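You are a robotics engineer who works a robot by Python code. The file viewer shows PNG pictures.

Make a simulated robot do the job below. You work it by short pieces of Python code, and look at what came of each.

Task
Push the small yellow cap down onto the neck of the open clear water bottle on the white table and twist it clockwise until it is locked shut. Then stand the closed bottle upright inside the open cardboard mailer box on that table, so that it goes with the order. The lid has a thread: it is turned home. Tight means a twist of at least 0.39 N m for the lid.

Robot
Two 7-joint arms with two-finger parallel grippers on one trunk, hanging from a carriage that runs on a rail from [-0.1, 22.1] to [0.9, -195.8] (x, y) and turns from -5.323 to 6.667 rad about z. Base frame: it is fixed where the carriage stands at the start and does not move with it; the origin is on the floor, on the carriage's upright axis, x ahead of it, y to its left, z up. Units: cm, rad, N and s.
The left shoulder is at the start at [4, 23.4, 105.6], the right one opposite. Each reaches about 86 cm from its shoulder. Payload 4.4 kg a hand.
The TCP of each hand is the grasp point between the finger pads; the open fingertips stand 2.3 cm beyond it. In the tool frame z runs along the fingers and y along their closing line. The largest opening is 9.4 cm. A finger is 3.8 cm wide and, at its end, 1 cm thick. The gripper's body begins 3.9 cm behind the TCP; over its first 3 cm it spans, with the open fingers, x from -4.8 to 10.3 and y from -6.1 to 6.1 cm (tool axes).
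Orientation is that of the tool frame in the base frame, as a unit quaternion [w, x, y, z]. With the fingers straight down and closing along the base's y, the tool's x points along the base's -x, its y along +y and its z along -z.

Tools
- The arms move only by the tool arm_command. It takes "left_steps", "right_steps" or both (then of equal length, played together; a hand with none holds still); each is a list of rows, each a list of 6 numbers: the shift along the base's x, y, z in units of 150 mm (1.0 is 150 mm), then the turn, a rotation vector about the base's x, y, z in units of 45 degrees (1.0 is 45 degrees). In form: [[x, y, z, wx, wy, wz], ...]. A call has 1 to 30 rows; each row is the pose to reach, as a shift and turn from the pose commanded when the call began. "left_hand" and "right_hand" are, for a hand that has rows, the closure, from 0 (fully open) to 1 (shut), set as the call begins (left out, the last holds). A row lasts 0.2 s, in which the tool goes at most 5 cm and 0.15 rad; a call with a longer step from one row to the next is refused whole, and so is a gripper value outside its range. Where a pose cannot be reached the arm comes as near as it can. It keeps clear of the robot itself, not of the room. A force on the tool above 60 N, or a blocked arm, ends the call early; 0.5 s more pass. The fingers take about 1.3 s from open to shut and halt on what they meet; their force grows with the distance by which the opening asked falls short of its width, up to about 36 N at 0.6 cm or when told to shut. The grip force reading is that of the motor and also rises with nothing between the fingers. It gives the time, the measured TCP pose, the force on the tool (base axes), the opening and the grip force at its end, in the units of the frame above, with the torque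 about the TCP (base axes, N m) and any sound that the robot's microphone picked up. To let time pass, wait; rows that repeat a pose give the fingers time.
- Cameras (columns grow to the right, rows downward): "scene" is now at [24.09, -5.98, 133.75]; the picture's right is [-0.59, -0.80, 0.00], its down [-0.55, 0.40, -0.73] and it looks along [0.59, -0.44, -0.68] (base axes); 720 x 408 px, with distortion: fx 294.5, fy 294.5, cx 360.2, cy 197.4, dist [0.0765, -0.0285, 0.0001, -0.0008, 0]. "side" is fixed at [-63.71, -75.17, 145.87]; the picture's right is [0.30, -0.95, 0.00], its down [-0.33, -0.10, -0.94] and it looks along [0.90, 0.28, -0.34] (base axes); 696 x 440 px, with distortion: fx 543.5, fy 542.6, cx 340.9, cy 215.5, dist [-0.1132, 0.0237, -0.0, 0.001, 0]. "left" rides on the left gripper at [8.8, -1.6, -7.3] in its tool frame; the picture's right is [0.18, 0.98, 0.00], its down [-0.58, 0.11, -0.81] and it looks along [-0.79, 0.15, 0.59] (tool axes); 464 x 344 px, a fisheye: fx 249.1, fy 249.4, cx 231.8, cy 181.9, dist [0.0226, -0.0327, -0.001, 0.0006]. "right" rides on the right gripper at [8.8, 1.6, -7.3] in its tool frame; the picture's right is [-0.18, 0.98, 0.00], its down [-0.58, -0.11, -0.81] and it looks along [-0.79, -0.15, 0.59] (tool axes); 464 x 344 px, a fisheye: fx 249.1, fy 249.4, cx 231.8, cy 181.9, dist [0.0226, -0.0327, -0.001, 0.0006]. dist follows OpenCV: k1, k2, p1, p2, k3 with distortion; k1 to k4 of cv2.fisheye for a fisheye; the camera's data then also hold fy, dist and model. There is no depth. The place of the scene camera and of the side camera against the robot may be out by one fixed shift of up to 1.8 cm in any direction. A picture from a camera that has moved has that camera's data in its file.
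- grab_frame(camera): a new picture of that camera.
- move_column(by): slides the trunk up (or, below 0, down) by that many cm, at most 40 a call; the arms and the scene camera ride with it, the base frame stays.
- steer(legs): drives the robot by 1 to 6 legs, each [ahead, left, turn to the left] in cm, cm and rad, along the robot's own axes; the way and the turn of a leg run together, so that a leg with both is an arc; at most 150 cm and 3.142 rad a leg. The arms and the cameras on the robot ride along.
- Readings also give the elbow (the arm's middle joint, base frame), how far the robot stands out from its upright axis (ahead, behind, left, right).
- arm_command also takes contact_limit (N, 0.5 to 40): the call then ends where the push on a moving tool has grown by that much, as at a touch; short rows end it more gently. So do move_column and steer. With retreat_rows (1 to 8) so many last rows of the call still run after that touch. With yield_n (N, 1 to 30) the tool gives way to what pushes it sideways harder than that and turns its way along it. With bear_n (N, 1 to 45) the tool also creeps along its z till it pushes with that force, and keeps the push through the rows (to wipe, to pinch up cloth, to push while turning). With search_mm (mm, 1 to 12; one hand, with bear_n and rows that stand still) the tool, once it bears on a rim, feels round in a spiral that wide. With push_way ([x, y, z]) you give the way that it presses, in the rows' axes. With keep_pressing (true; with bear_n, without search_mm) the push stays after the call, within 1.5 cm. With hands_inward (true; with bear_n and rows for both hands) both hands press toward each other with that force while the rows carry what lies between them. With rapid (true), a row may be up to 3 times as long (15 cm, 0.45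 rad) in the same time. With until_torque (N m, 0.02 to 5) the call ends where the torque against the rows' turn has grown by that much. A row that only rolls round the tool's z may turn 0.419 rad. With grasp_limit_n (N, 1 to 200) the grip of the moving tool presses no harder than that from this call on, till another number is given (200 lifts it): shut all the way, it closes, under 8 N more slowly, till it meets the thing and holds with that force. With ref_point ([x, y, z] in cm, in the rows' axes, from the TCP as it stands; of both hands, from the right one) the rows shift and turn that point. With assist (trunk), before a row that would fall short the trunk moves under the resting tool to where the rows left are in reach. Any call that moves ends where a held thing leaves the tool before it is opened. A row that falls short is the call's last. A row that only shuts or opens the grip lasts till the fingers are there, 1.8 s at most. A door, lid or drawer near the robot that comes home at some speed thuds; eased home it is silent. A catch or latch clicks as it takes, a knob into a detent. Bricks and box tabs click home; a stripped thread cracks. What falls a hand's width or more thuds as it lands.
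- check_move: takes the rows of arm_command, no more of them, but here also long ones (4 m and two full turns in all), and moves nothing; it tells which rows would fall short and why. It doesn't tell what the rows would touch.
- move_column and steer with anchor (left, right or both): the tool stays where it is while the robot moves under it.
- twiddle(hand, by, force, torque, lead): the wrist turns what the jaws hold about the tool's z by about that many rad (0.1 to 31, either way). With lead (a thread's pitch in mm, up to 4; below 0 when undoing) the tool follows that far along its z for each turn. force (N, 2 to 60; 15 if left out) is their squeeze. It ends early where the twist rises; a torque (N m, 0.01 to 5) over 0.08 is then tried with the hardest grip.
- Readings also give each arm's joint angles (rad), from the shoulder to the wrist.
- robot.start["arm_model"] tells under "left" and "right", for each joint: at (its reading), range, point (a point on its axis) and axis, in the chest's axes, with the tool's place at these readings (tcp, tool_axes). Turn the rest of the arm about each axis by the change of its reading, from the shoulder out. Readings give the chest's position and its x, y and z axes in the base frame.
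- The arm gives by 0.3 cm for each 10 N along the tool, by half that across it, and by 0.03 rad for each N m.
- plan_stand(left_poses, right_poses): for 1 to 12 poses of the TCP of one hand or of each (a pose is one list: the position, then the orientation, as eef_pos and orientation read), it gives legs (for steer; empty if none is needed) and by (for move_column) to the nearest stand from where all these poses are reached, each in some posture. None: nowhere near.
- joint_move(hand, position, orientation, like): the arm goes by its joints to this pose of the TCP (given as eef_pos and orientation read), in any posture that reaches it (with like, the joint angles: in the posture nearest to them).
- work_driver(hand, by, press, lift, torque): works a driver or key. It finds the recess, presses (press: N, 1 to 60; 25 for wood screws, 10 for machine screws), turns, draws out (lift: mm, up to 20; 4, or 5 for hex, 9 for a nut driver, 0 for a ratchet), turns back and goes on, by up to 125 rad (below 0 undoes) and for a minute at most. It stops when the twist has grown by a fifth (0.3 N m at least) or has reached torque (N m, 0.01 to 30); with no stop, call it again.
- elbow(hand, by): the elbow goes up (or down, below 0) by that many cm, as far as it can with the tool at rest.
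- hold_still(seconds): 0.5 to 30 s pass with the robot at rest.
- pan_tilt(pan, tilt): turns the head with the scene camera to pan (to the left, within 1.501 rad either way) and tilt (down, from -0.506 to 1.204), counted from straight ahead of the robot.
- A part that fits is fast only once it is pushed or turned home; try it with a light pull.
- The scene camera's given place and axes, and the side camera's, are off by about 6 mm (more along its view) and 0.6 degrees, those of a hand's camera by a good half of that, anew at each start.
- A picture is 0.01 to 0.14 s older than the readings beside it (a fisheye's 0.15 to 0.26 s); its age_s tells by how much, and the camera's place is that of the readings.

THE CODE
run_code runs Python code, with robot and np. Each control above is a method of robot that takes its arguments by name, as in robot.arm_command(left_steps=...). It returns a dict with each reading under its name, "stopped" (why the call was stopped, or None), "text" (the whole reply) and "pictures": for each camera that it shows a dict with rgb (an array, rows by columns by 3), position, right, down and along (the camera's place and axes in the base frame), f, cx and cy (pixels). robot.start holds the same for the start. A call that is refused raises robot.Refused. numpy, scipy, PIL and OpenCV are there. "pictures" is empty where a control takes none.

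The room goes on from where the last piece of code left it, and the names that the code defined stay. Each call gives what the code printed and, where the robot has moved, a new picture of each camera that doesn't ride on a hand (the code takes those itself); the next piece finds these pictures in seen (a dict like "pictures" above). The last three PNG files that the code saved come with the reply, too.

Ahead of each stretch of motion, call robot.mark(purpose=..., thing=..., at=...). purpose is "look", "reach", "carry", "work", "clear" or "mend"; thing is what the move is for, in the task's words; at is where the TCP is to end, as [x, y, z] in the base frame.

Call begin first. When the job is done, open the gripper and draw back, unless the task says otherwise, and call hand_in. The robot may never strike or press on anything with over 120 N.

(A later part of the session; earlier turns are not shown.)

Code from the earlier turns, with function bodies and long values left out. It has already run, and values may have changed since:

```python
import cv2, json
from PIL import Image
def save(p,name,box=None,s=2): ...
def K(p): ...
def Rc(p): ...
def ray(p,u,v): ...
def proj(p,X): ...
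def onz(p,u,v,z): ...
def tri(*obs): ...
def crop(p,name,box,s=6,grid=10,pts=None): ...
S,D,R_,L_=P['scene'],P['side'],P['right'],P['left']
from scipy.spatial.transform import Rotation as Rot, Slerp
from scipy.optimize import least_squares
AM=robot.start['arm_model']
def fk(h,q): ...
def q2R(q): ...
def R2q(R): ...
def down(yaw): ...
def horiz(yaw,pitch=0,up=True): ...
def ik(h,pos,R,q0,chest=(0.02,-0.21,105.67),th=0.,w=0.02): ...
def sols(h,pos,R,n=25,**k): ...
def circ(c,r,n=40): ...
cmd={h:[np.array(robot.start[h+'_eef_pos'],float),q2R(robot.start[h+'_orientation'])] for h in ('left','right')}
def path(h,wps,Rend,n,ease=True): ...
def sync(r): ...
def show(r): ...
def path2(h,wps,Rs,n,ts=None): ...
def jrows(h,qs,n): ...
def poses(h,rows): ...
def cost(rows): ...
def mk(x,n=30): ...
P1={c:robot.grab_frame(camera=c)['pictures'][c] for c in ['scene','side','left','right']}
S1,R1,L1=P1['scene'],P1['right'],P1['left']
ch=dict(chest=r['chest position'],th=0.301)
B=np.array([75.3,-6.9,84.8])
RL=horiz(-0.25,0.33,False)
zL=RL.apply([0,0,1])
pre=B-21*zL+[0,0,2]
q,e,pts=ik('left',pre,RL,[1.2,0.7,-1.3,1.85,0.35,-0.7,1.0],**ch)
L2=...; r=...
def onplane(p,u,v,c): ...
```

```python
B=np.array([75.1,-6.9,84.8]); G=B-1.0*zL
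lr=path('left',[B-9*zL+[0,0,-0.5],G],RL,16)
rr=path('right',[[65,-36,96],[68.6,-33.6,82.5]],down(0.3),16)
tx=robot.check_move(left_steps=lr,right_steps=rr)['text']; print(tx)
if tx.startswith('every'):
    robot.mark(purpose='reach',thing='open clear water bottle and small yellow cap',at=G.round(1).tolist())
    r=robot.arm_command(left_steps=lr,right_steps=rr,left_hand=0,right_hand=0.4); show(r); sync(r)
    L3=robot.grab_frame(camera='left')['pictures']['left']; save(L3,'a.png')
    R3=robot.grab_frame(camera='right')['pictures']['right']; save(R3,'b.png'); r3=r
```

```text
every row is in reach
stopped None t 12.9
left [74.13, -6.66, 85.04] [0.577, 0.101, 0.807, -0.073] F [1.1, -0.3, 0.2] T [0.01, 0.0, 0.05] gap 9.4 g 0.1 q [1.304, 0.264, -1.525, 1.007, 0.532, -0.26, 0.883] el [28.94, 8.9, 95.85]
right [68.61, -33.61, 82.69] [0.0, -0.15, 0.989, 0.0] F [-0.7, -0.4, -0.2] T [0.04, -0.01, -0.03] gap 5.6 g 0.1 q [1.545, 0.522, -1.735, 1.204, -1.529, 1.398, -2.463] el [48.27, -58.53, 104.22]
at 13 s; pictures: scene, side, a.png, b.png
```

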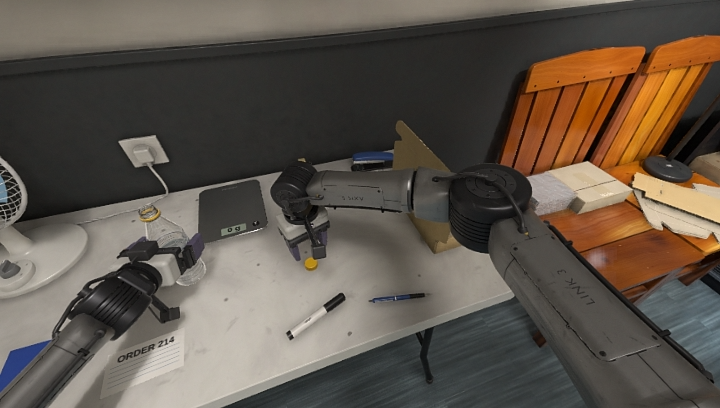

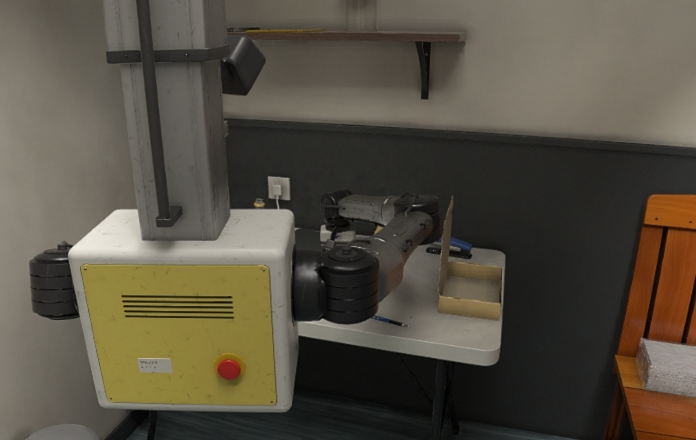

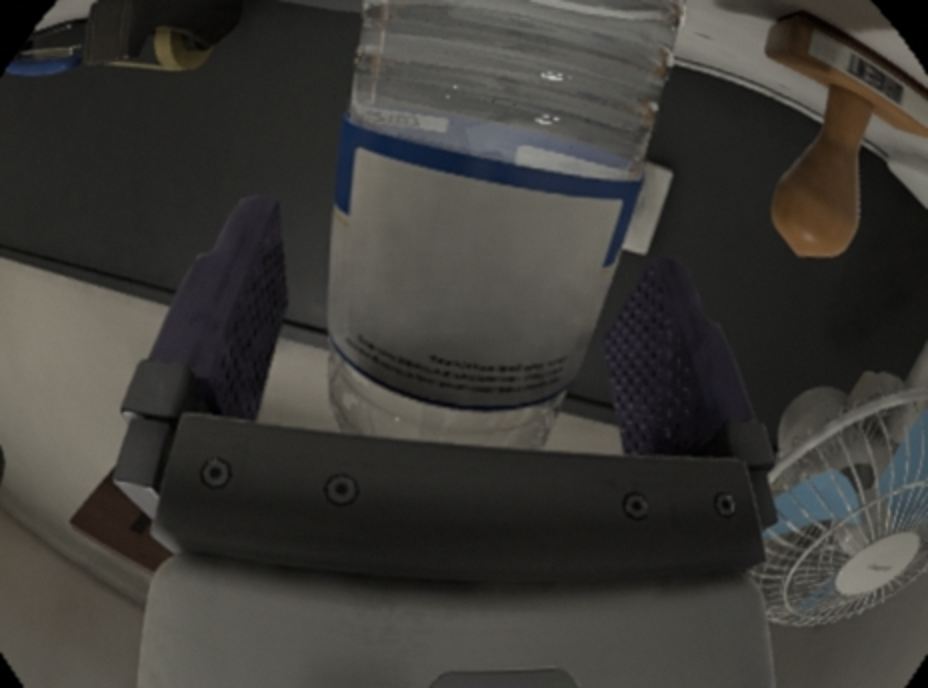

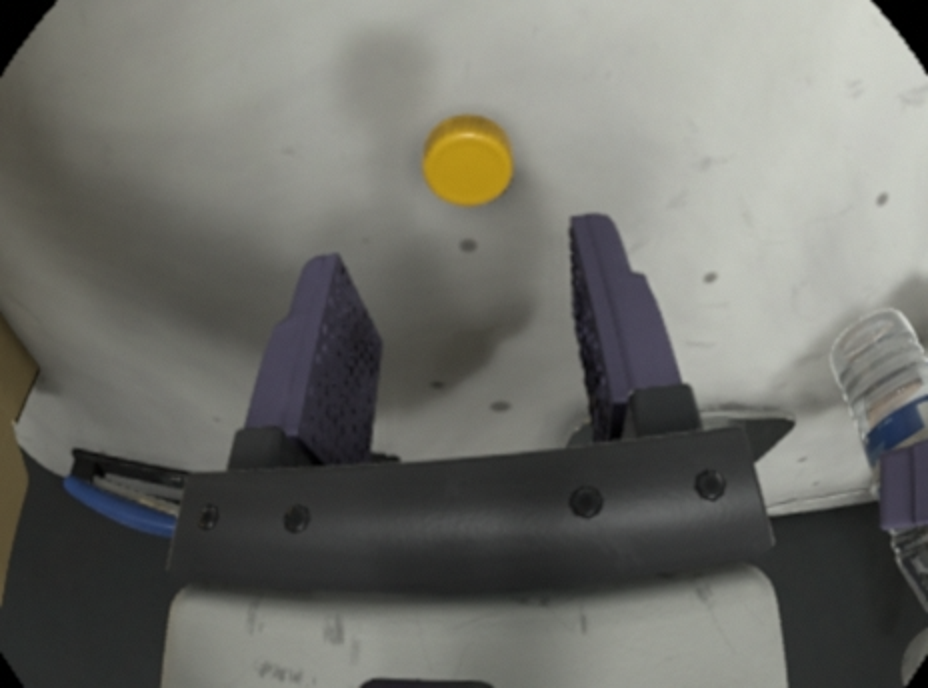

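```python
print('spots',tri((R_,277.5,162.3),(R1,302,152.7),(R3,250,203)),tri((R_,261.6,132.6),(R1,304,117),(R3,233.8,122.4)),tri((R_,306.4,128),(R3,355,138.4)))
def ymask(p):
    a=np.asarray(p['rgb']).astype(float); return ((a[...,0]-a[...,2])/(a[...,0]+a[...,2]+1))
def outline(p,box,th=0.35):
    m=ymask(p)[box[1]:box[3],box[0]:box[2]].astype(np.float32); s=4
    m=cv2.resize(m,None,fx=s,fy=s,interpolation=cv2.INTER_CUBIC)>th
    c=max(cv2.findContours(m.astype(np.uint8),cv2.RETR_EXTERNAL,cv2.CHAIN_APPROX_NONE)[0],key=len)[:,0,:]
    return (c+.5)/s-.5+box[:2]
ol=outline(R3,(200,45,270,115))[::6]
def sil(p,c,rad,h,ol):
    pts=proj(p,np.vstack([circ(c,rad,72),circ([c[0],c[1],c[2]+h-0.1],rad,72),circ([c[0],c[1],c[2]+h],rad-0.1,72)])); H=cv2.convexHull(pts.astype(np.float32))
    return np.array([cv2.pointPolygonTest(H,(float(u),float(v)),True) for u,v in ol])
for zt in (73.9,74.1,74.3):
    s=least_squares(lambda x:sil(R3,[x[0],x[1],zt],x[2],x[3],ol),[68.6,-33.6,1.5,1.2],diff_step=1e-3); print(zt,s.x,np.std(s.fun))
x=s.x; crop(R3,'a.png',(200,45,270,115),12,pts=proj(R3,np.vstack([circ([x[0],x[1],zt],x[2]),circ([x[0],x[1],zt+x[3]],x[2]-.1)])))
# bottle axis from the two silhouette edges in the left picture
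def az(p,u,v):
    d=ray(p,u,v)[1]; return np.arctan2(d[1],d[0])
a1=[az(L3,u,v) for u,v in [(172,60),(167.3,100),(164.5,150)]]; a2=[az(L3,u,v) for u,v in [(321.5,91),(309,130),(293.5,175)]]
print(np.array(a1),np.array(a2)); am=(np.mean(a1)+np.mean(a2))/2; ha=(np.mean(a2)-np.mean(a1))/2
for rad in (3.15,3.25,3.35):
    c=L3['position'][:2]+rad/np.sin(ha)*np.array([np.cos(am),np.sin(am)]); print(rad,c,RL.inv().apply(np.r_[c,84.8]-cmd['left'][0]))
# finger tips as a check of the hand camera
def tool(h,X): return cmd[h][0]+cmd[h][1].apply(X)
crop(R3,'b.png',(130,90,350,240),5,pts=proj(R3,tool('right',[[x,y,2.3] for x in (-1.9,-1,0,1,1.9) for y in (-2.8,2.8)])))
```

```text
spots (array([ 85.58, -29.42,  73.79]), [0.15, 0.08, 0.17]) (array([ 73.23, -32.97,  73.79]), [0.13, 0.08, 0.2]) (array([ 72.76, -21.72,  74.34]), [0.12, 0.12])
73.9 [ 68.64 -33.41   1.49   1.21] 0.21284360738110586
74.1 [ 68.53 -33.43   1.47   1.19] 0.21284375229088476
74.3 [ 68.41 -33.44   1.45   1.18] 0.2128435686549632
[-0.4 -0.4 -0.4] [0.2 0.2 0.2]
3.15 [75.02 -6.75] [-0.06  0.14  0.91]
3.25 [75.36 -6.78] [-0.17  0.19  1.23]
3.35 [75.69 -6.81] [-0.28  0.24  1.55]
at 13 s; pictures: a.png, b.png
```

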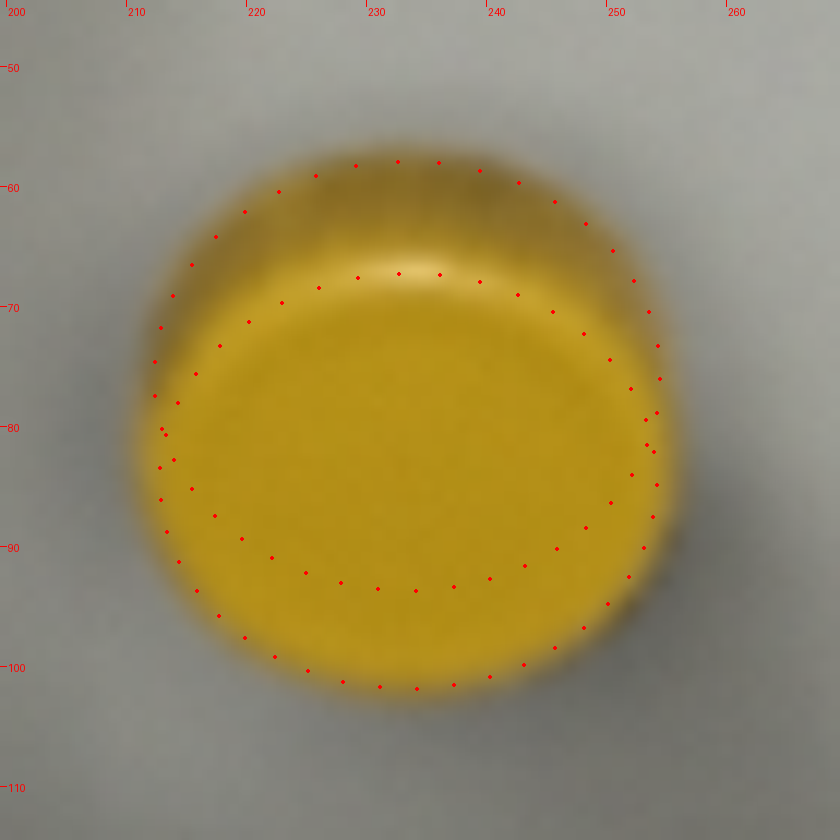

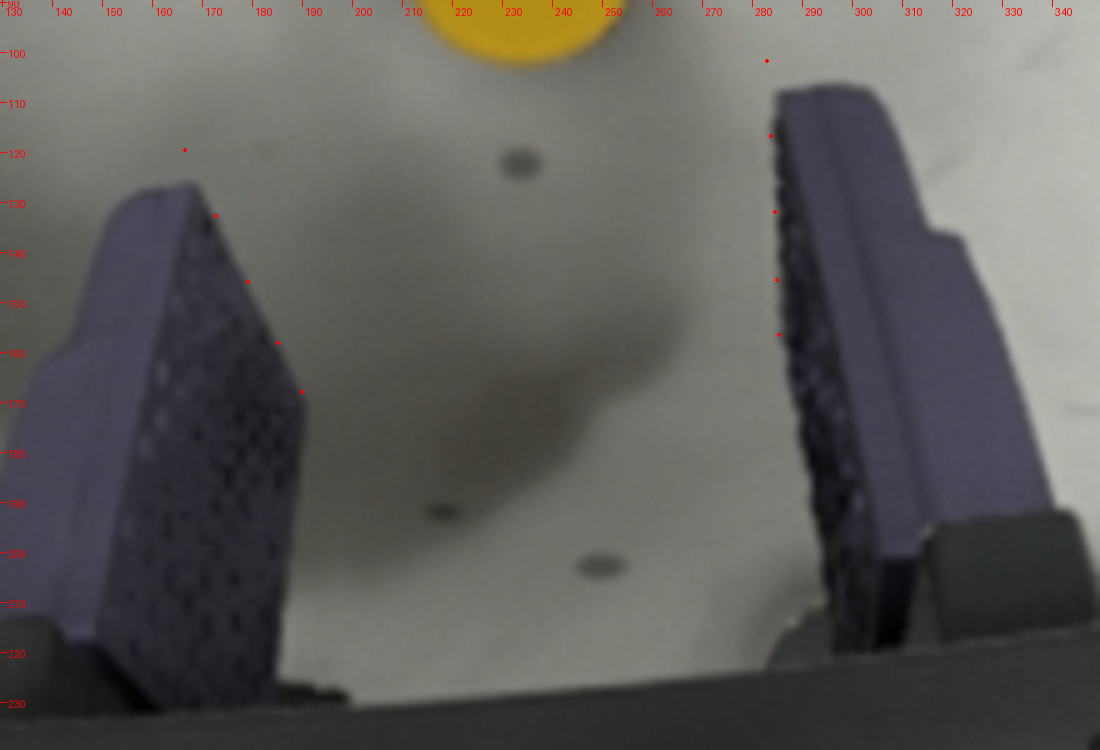

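```python
def avg(cam,n=6):
    ps=[robot.grab_frame(camera=cam)['pictures'][cam] for i in range(n)]; p=dict(ps[-1]); p['rgb']=np.mean([np.asarray(a['rgb'],float) for a in ps],0); return p
def bright(p,g=0.6):
    q=dict(p); q['rgb']=255*(np.asarray(p['rgb'],float)/255)**g; return q
def cen(p,u,v,w=3):
    g=np.asarray(p['rgb'],float).mean(2)
    for i in range(3):
        iu,iv=int(round(u)),int(round(v)); a=g[iv-w:iv+w+1,iu-w:iu+w+1]; bg=np.median(np.r_[a[0],a[-1],a[:,0],a[:,-1]]); m=np.clip(bg-a,0,None); pk=m.max(); m=np.clip(m-0.35*pk,0,None)
        yy,xx=np.mgrid[-w:w+1,-w:w+1]; u=iu+(m*xx).sum()/m.sum(); v=iv+(m*yy).sum()/m.sum()
    return u,v,pk
spots={'a':[85.5,-29.45,74],'b':[73.2,-33,74],'c':[72.9,-21.6,74],'d':[50.5,-37.8,74.1],'e':[58,-56.95,74.1],'f':list(onz(R_,263.4,159.5,74)),'g':list(onz(R3,441,99.5,74))}
obs=[]
for nm,p,w in (('R0',R_,4),('R1',R1,4),('R3',R3,7)):
    for k,X in spots.items():
        u,v=proj(p,X)[0]
        if 10<u<454 and 10<v<220 and not(nm=='R3' and k in 'de'):
            a=cen(p,u,v,w); print(nm,k,np.array([u,v]),np.array(a)); 
            if a[2]>12: obs.append((nm,k,a[0],a[1]))
crop(bright(R1),'a.png',(110,120,180,200),11); crop(bright(R1),'b.png',(300,95,360,175),11); crop(bright(R3),'c.png',(150,95,310,185),7)
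```

```text
R0 a [277.94 162.47] [277.48 162.57  42.33]
R0 b [261.85 132.73] [261.76 132.95  34.5 ]
R0 c [306.46 127.02] [306.47 128.15  29.33]
R0 d [225.14  53.46] [224.83  56.72  28.5 ]
R0 e [149.8  100.66] [149.56 101.24  37.83]
R0 f [263.4 159.5] [263.5  159.69  26.67]
R0 g [336.21 102.95] [333.54 104.61  16.33]
R1 a [302.07 152.75] [301.37 152.36  33.33]
R1 b [304.25 117.15] [303.79 116.81  33.83]
R1 c [345.18 122.94] [341.34 125.11  15.5 ]
R1 d [314.09  24.83] [313.94  24.82  51.67]
R1 e [207.66  44.86] [207.04  44.59  37.33]
R1 f [290.44 146.26] [289.98 146.07  25.  ]
R1 g [378.95 107.58] [378.23 108.2   28.  ]
R3 a [248.86 204.96] [249.59 202.78  40.83]
R3 b [231.77 125.53] [233.7  122.52  41.67]
R3 c [354.24 138.39] [354.61 138.48  63.67]
R3 f [216.84 193.83] [218.24 191.83  26.  ]
R3 g [441.   99.5] [440.65  99.28  62.67]
at 13 s; pictures: a.png, b.png, c.png
```

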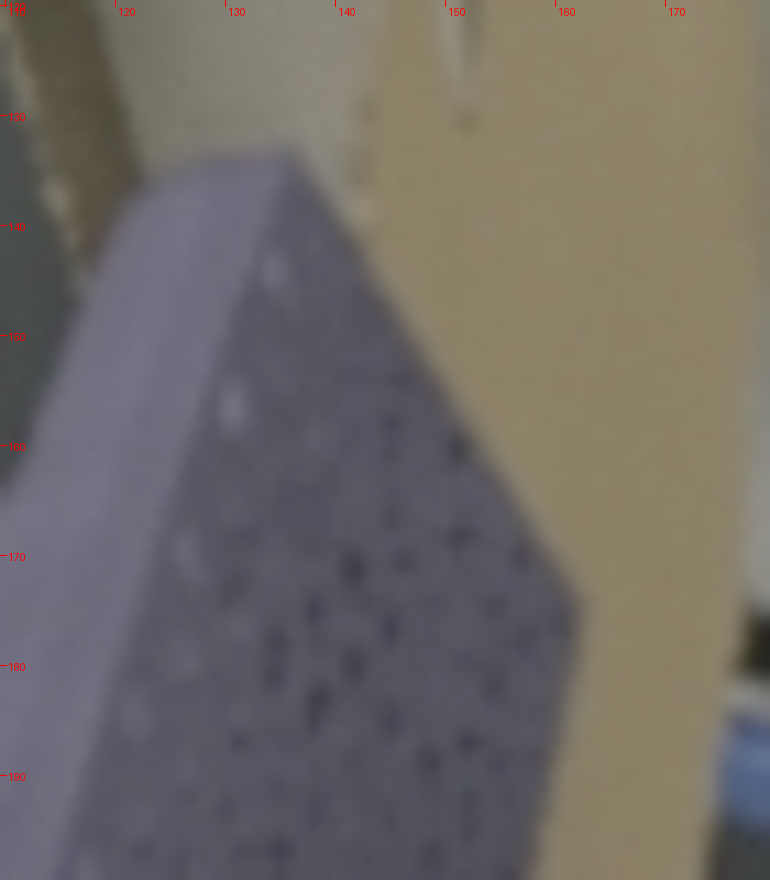

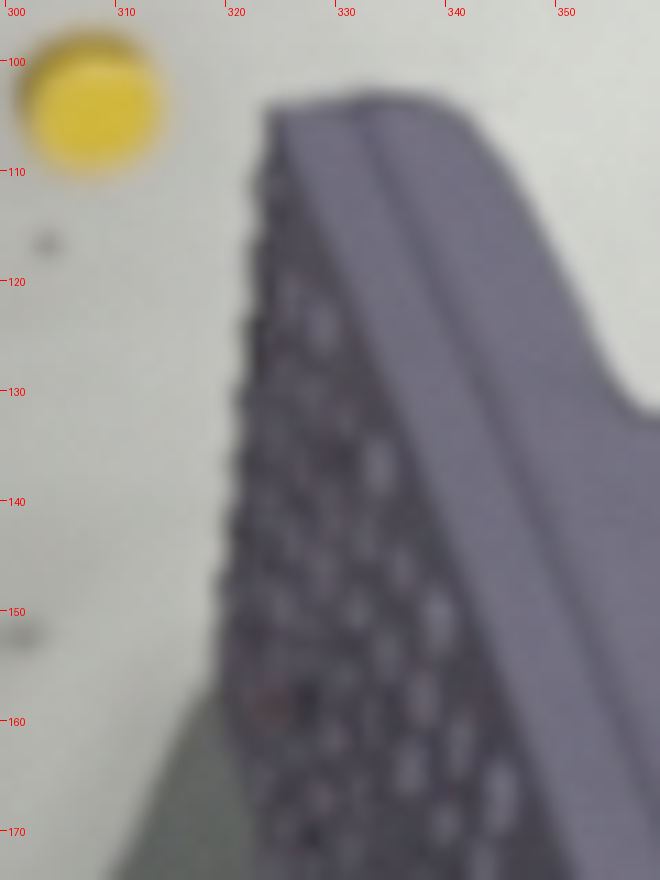

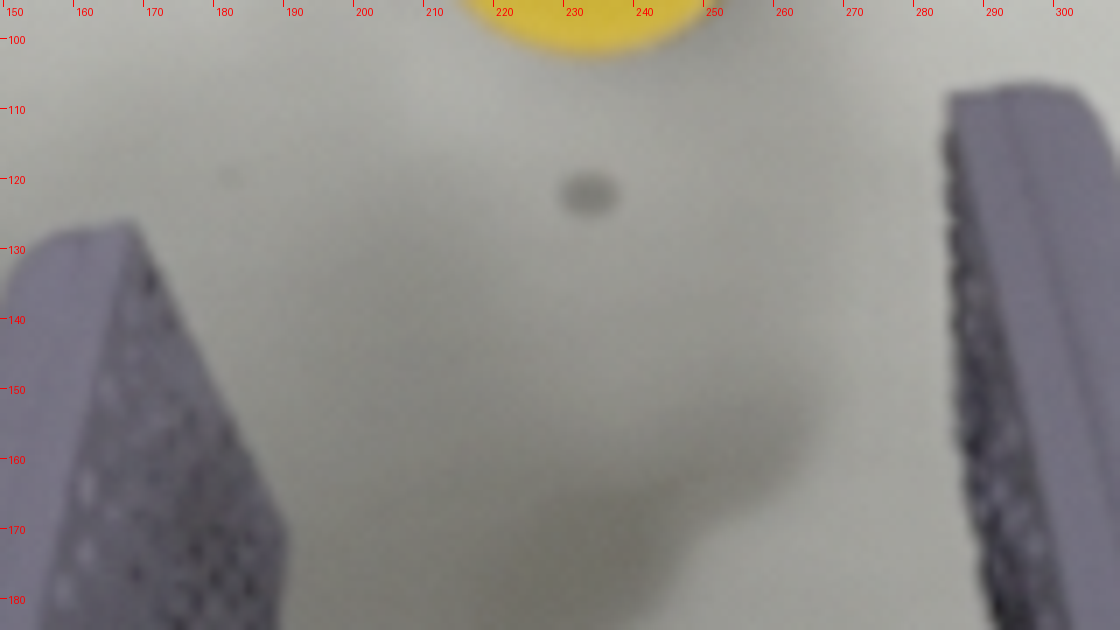

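```python
obs=[o for o in obs if (o[0],o[1]) not in (('R0','d'),('R0','g'),('R1','c'))]+[('R0','d',225.3,53.7)]
# nominal camera in tool frame
pT,RT=cmd['right']; tc=RT.inv().apply(R3['position']-pT); Rct=RT.inv().as_matrix()@Rc(R3); print(tc)
def corr(p,x):
    q=dict(p); Rt=Rc(p)@np.linalg.inv(Rct); q['position']=p['position']+Rt@x[:3]; M=Rt@Rot.from_rotvec(x[3:6]).as_matrix()@Rct
    q['right'],q['down'],q['along']=M.T; return q
PT=dict(R3); PT['position']=tc; PT['right'],PT['down'],PT['along']=Rct.T
fc=[(1,-4.71,136.3,132.5),(-1,-4.71,162.7,174.2),(1,4.71,323.5,104),(-1,4.71,319.2,157),(1,-2.8,168.5,125.7),(-1,-2.8,190.9,170),(1,2.8,284.8,107.7),(-1,2.8,286.3,159)]
ims={'R0':R_,'R1':R1,'R3':R3}; keys=list(spots)
def res(x,det=False):
    cx=x[:6]; w,zt,dg,zT=x[6:10]; out=[]
    for nm,k,u,v in obs:
        i=10+2*keys.index(k); out+=list((proj(corr(ims[nm],cx),[x[i],x[i+1],zT])[0]-[u,v])/0.5)
    for sx,y,u,v in fc: out+=list((proj(corr(PT,cx),[sx*w,y+np.sign(y)*dg,zt])[0]-[u,v])/0.5)
    return np.r_[out,cx[:3]/0.3,cx[3:]/0.006,(zt-2.3)/0.07,dg/0.05]
x0=np.r_[np.zeros(6),1.8,2.3,0,74.1,np.concatenate([spots[k][:2] for k in keys])]
s=least_squares(res,x0); sd=np.sqrt(np.diag(np.linalg.inv(s.jac.T@s.jac)))
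print(s.x[:3],np.degrees(s.x[3:6]),s.x[6:10],'sd',sd[:3],sd[6:10],'rms',np.sqrt(np.mean(s.fun**2))); print(s.fun)
CX=s.x[:6].copy(); ZT=s.x[9]
s2=least_squares(lambda x:sil(corr(R3,CX),[x[0],x[1],ZT],x[2],x[3],ol),[68.6,-33.6,1.5,1.2],diff_step=1e-3); print(s2.x)
```

```text
[ 8.77  1.73 -7.03]
[ 0.27 -0.07 -0.05] [-0.25  0.31 -0.01] [ 1.83  2.3   0.04 73.63] sd [0.07 0.03 0.1 ] [0.02 0.07 0.03 0.14] rms 0.6895932646525236
[-0.32 -0.3  -0.54 -0.64  0.29 -0.65 -0.52 -0.78 -0.82 -0.24  0.81  0.43  0.64  0.38 -0.19  0.51  0.19  0.77  0.78  0.39  1.2  -0.12 -0.24  0.06 -0.08  0.17
 -0.19  0.15 -0.02  0.12 -0.59 -0.05 -0.04 -0.57 -0.49 -0.84 -0.92  0.85  0.83  0.45 -0.82 -2.59  1.18 -0.67  0.28  1.67 -0.53  0.59  0.28  0.55  0.89 -0.23
 -0.17 -0.71  0.89 -0.04  0.04  0.72]
[ 68.46 -33.5    1.52   1.22]
at 13 s; pictures: none, as the robot has not moved
```

```python
lr=path('left',[cmd['left'][0]+RL.apply([0,0.15,0])],None,6)
rr=path('right',[[68.47,-33.5,76.35]],down(0.3),6)
robot.mark(purpose='reach',thing='small yellow cap',at=[68.47,-33.5,76.35])
r=robot.arm_command(left_steps=lr,right_steps=rr,left_hand=1,grasp_limit_n=24); show(r); sync(r); print(r['text'][-300:])
L4=avg('left',2); save(L4,'a.png')
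R4=avg('right'); save(R4,'b.png'); r4=r
ol4=outline(R4,(180,90,290,210))[::8]; ol3=ol
def f(x): return np.r_[sil(corr(R3,CX),x[:3],x[3],x[4],ol3),sil(corr(R4,CX),x[:3],x[3],x[4],ol4)]
s2=least_squares(f,[68.47,-33.5,73.7,1.5,1.2],diff_step=1e-3); print(s2.x,np.std(s2.fun),'tool',cmd['right'][1].inv().apply(s2.x[:3]-cmd['right'][0]))
```

```text
stopped None t 14.8
left [74.24, -6.38, 85.07] [0.578, 0.102, 0.806, -0.074] F [0.8, -0.4, 0.7] T [-0.02, -0.06, -0.02] gap 6.14 g 21.6 q [1.306, 0.265, -1.527, 1.007, 0.536, -0.257, 0.881] el [28.96, 8.53, 96.0]
right [68.29, -33.49, 76.21] [0.0, -0.15, 0.989, 0.0] F [-0.9, 0.0, 2.6] T [-0.01, 0.02, 0.04] gap 5.6 g 0.2 q [1.449, 0.496, -1.752, 1.152, -1.573, 1.309, -2.475] el [48.1, -57.68, 100.85]
f: [5.411, -0.524]
trunk travel left (down, up): [-27.3, 49.7]
robot x, y, heading: [-0.1, -31.88, 0.302]
stands out: [82.8, 9.4, 37.5, 46.2]
chest position: [0.2, -32.25, 105.72]
chest axes: [[0.955, 0.2968, 0.0001], [-0.2968, 0.955, -0.0001], [-0.0001, 0.0001, 1.0]]
head pan, tilt: [-0.637, 0.745]
[ 68.02 -33.57  74.35   1.43   1.26] 0.26583865103213966 tool [0.28 0.01 1.86]
at 15 s; pictures: scene, side, a.png, b.png
```

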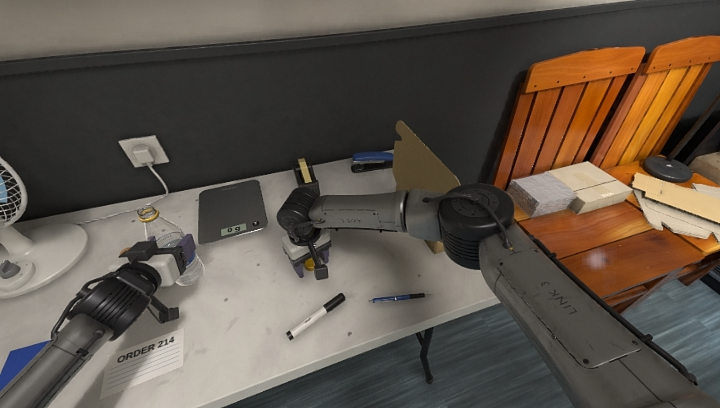

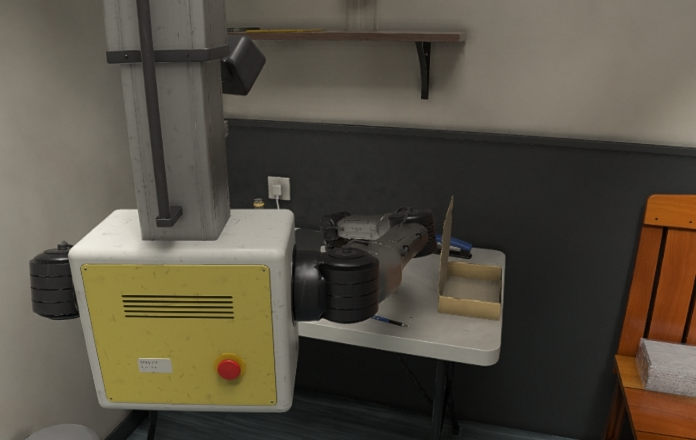

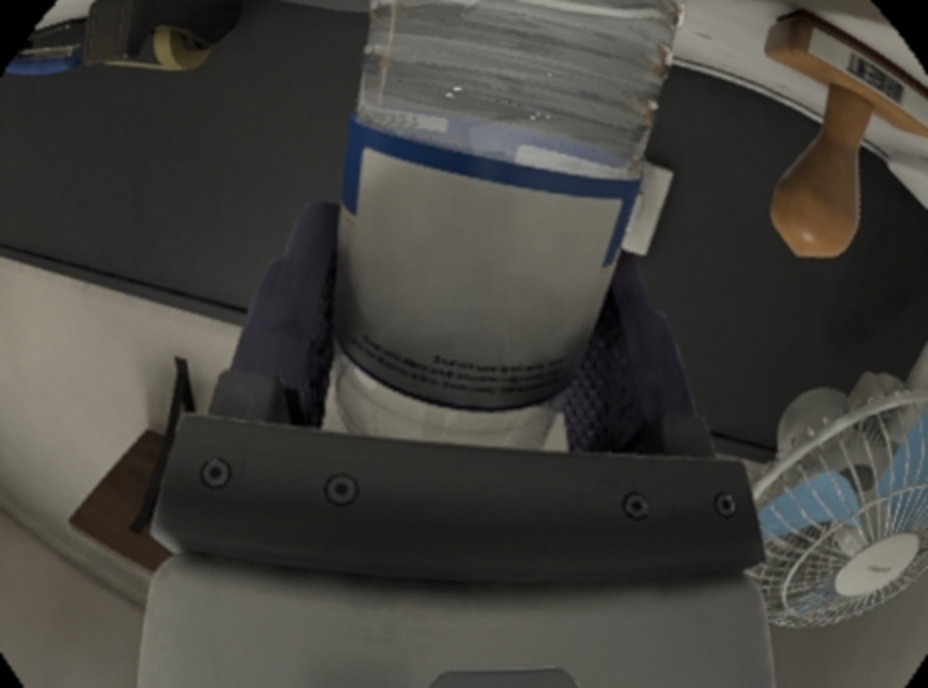

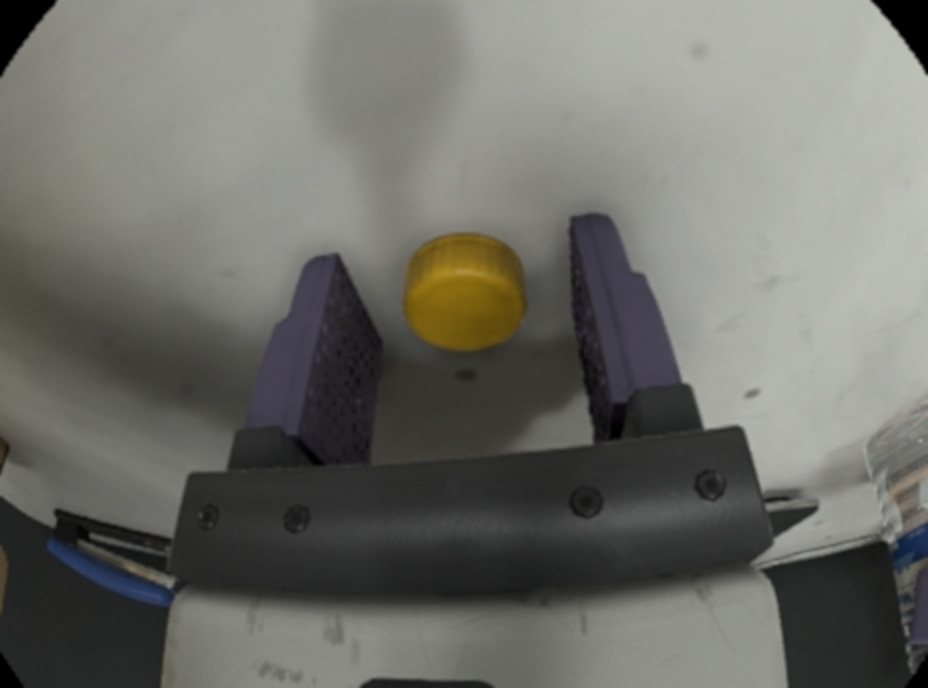

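```python
for cx in (CX,np.zeros(6)):
    PTc=corr(PT,cx)
    for zb in (2.3,):
        def silT(c,rad,h,ol):
            pts=proj(PTc,np.vstack([circ(c,rad,72),circ([c[0],c[1],c[2]-h+0.1],rad,72),circ([c[0],c[1],c[2]-h],rad-0.1,72)])); H=cv2.convexHull(pts.astype(np.float32))
            return np.array([cv2.pointPolygonTest(H,(float(u),float(v)),True) for u,v in ol])
        s3=least_squares(lambda x:silT([x[0]-1,x[1]-1,zb],x[2],x[3],ol4),[1,1,1.5,1.2],diff_step=1e-2); print(zb,s3.x-[1,1,0,0],np.std(s3.fun))
print([robot.grab_frame(camera='right').get('right_ft_force') for i in range(4)])
```

```text
2.3 [0.3  0.05 1.45 1.31] 0.23817116249011236
2.3 [-0.01  0.08  1.45  1.32] 0.2476401038585927
[None, None, None, None]
at 15 s; pictures: none, as the robot has not moved
```

```python
tgt=cmd['right'][0]+down(0.3).apply([0.25,0.04,-0.25])
robot.mark(purpose='reach',thing='small yellow cap',at=tgt.round(2).tolist())
rr=path('right',[tgt],None,1)
r=robot.arm_command(right_steps=rr*2,right_hand=1,grasp_limit_n=200); show(r); sync(r)
R5=avg('right'); crop(R5,'b.png',(150,85,320,215),6)
```

```text
stopped None t 15.9
left [74.24, -6.38, 85.07] [0.577, 0.1, 0.807, -0.073] F [0.4, -0.4, -0.6] T [0.04, 0.0, 0.0] gap 6.08 g 20.5 q [1.306, 0.265, -1.529, 1.005, 0.538, -0.255, 0.881] el [28.96, 8.53, 96.0]
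right [68.25, -33.47, 76.33] [0.0, -0.15, 0.989, 0.0] F [0.1, -0.4, 0.1] T [0.0, 0.01, -0.02] gap 3.03 g 36.0 q [1.452, 0.499, -1.752, 1.166, -1.574, 1.311, -2.466] el [47.92, -57.77, 101.32]
at 16 s; pictures: scene, side, b.png
```

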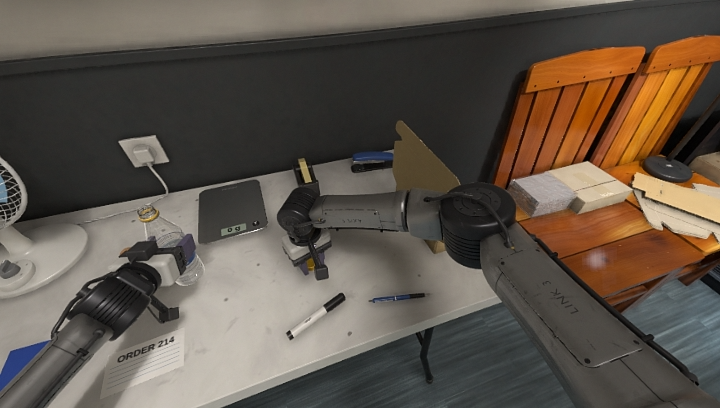

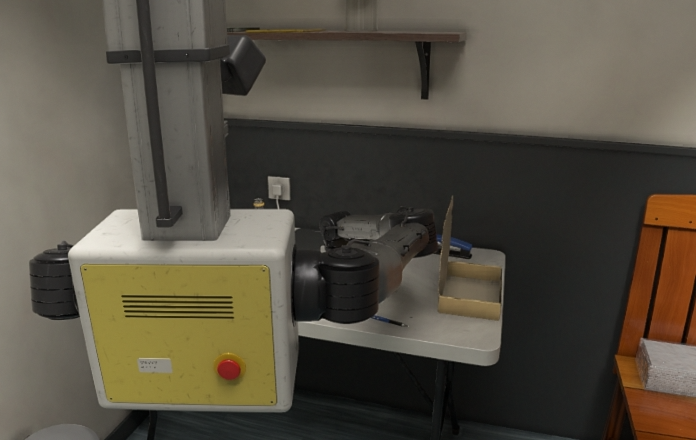

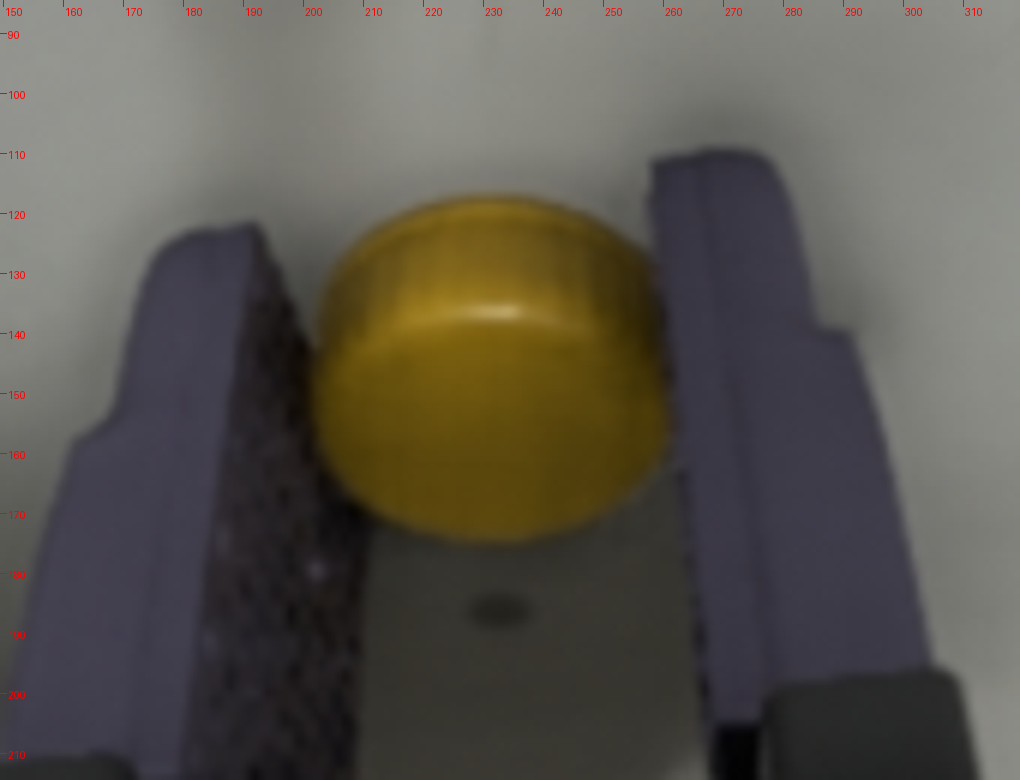

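```python
ol5=outline(R5,(180,90,290,210))[::8]; ol5=ol5[ol5[:,0]<253]
for cx in (np.zeros(6),CX):
    PTc=corr(PT,cx)
    s3=least_squares(lambda x:silT([x[0]-1,x[1]-1,x[2]],1.53,x[3],ol5),[1,1,2.6,1.3],diff_step=1e-2); print(s3.x-[1,1,0,0],np.std(s3.fun))
S5=avg('scene'); L5=avg('left',2)
def side_by(ps,name,box,s,pts=None):
    ims=[]
    for i,p in enumerate(ps):
        crop(p,'/tmp/t.jpg' if False else 'tmp.bmp',box,s,pts=None if pts is None else pts[i]); ims.append(np.array(Image.open('tmp.bmp')))
    Image.fromarray(np.hstack(ims)).save(name)
side_by([S1,S5],'a.png',(125,195,215,295),7); side_by([L3,L5],'b.png',(130,0,370,240),3)
```

```text
[-0.16  0.02  2.28  1.13] 0.7504565801166929
[0.19 0.01 2.23 1.1 ] 0.7458359171220245
at 16 s; pictures: a.png, b.png
```

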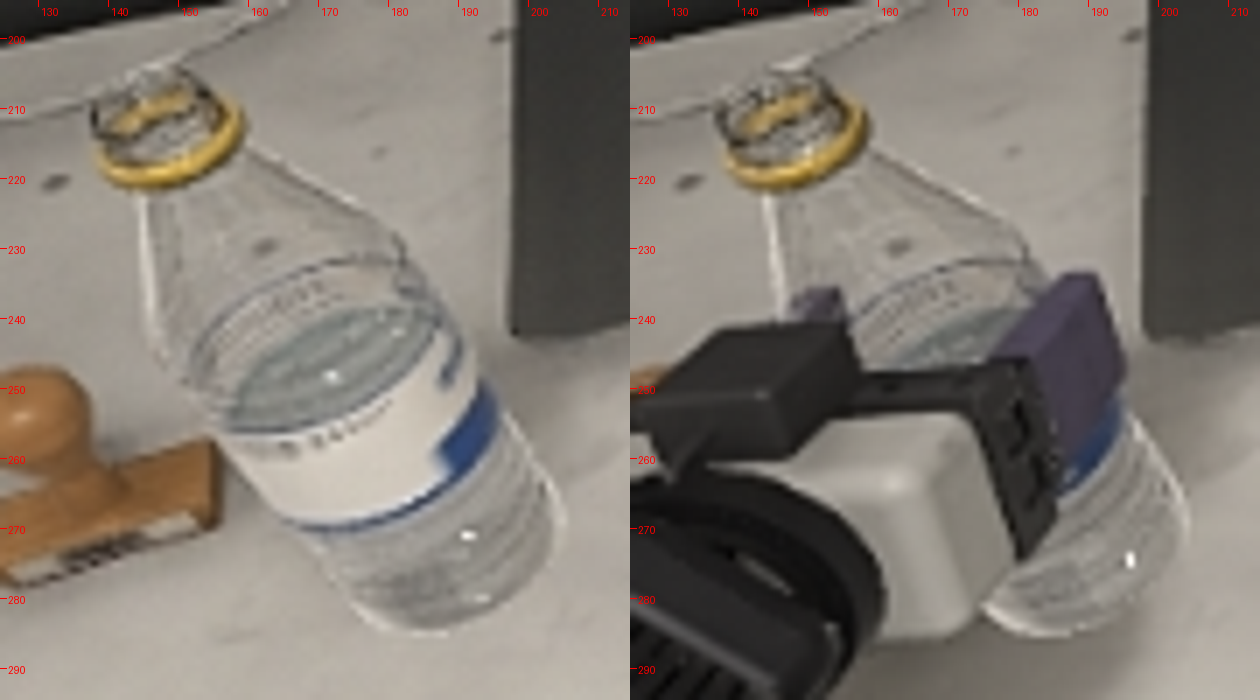

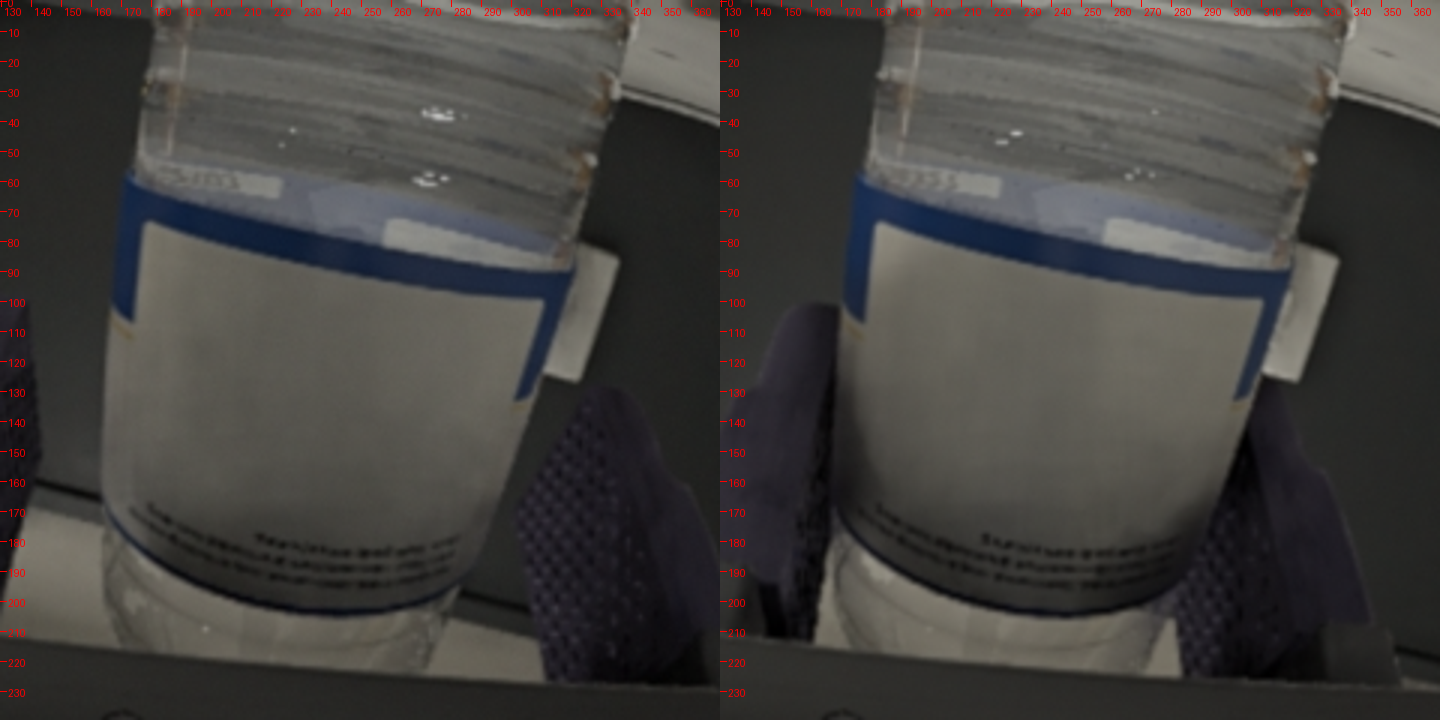

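```python
zl=cmd['left'][0][2]
lr=path('left',[[73.0,-7.8,zl+1.8],[63.7,-18.7,zl+1.8],[62.5,-20,zl]],None,20)
N0=np.array([63.45,-20.35])
rr=path('right',[[67,-32.5,98],[65.3,-27,103.5],[*N0,102.5]],down(0.75),20)
tx=robot.check_move(left_steps=lr,right_steps=rr)['text']; print(tx)
pl,_=poses('left',lr); pr,_=poses('right',rr); print(np.c_[pl,pr,np.linalg.norm((pl-pr)[:,:2],axis=1)][8:])
if tx.startswith('every'):
    robot.mark(purpose='carry',thing='small yellow cap and water bottle',at=[*N0.tolist(),102.5])
    r=robot.arm_command(left_steps=lr,right_steps=rr); show(r); sync(r); r6=r
    R6=avg('right'); save(R6,'a.png'); S6=avg('scene'); L6=avg('left',2); side_by([L5,L6],'b.png',(130,0,370,240),3)
    crop(S6,'c.png',(170,160,330,340),5)
```

```text
every row is in reach
[[ 69.41 -12.04  86.87  67.56 -33.    92.8   21.04]
 [ 68.38 -13.26  86.87  67.32 -32.8   95.21  19.57]
 [ 67.35 -14.48  86.87  67.06 -32.56  97.48  18.09]
 [ 66.36 -15.64  86.87  66.7  -31.81  99.79  16.18]
 [ 65.46 -16.7   86.87  66.14 -29.93 102.04  13.25]
 [ 64.65 -17.62  86.87  65.53 -27.79 103.36  10.21]
 [ 63.98 -18.39  86.87  65.   -25.96 103.49   7.64]
 [ 63.44 -18.98  86.75  64.51 -24.22 103.41   5.35]
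 [ 63.04 -19.42  86.16  64.08 -22.67 103.18   3.41]
 [ 62.75 -19.74  85.56  63.74 -21.44 102.88   1.97]
 [ 62.56 -19.93  85.19  63.53 -20.64 102.61   1.19]
 [ 62.5  -20.    85.07  63.45 -20.35 102.5    1.01]]
stopped None t 20.4
left [62.4, -19.98, 85.15] [0.576, 0.1, 0.808, -0.073] F [0.6, 0.4, -3.2] T [0.02, 0.03, -0.01] gap 6.08 g 20.5 q [1.096, 0.288, -1.361, 1.6, 0.101, -0.792, 1.117] el [26.37, 8.75, 89.47]
right [63.36, -20.37, 102.57] [-0.001, -0.364, 0.931, 0.0] F [1.1, -0.8, 0.3] T [-0.01, -0.02, 0.02] gap 3.02 g 36.1 q [1.799, 0.248, -1.597, 1.082, -1.386, 1.702, -2.742] el [47.48, -48.57, 114.1]
at 20 s; pictures: scene, side, a.png, b.png, c.png
```

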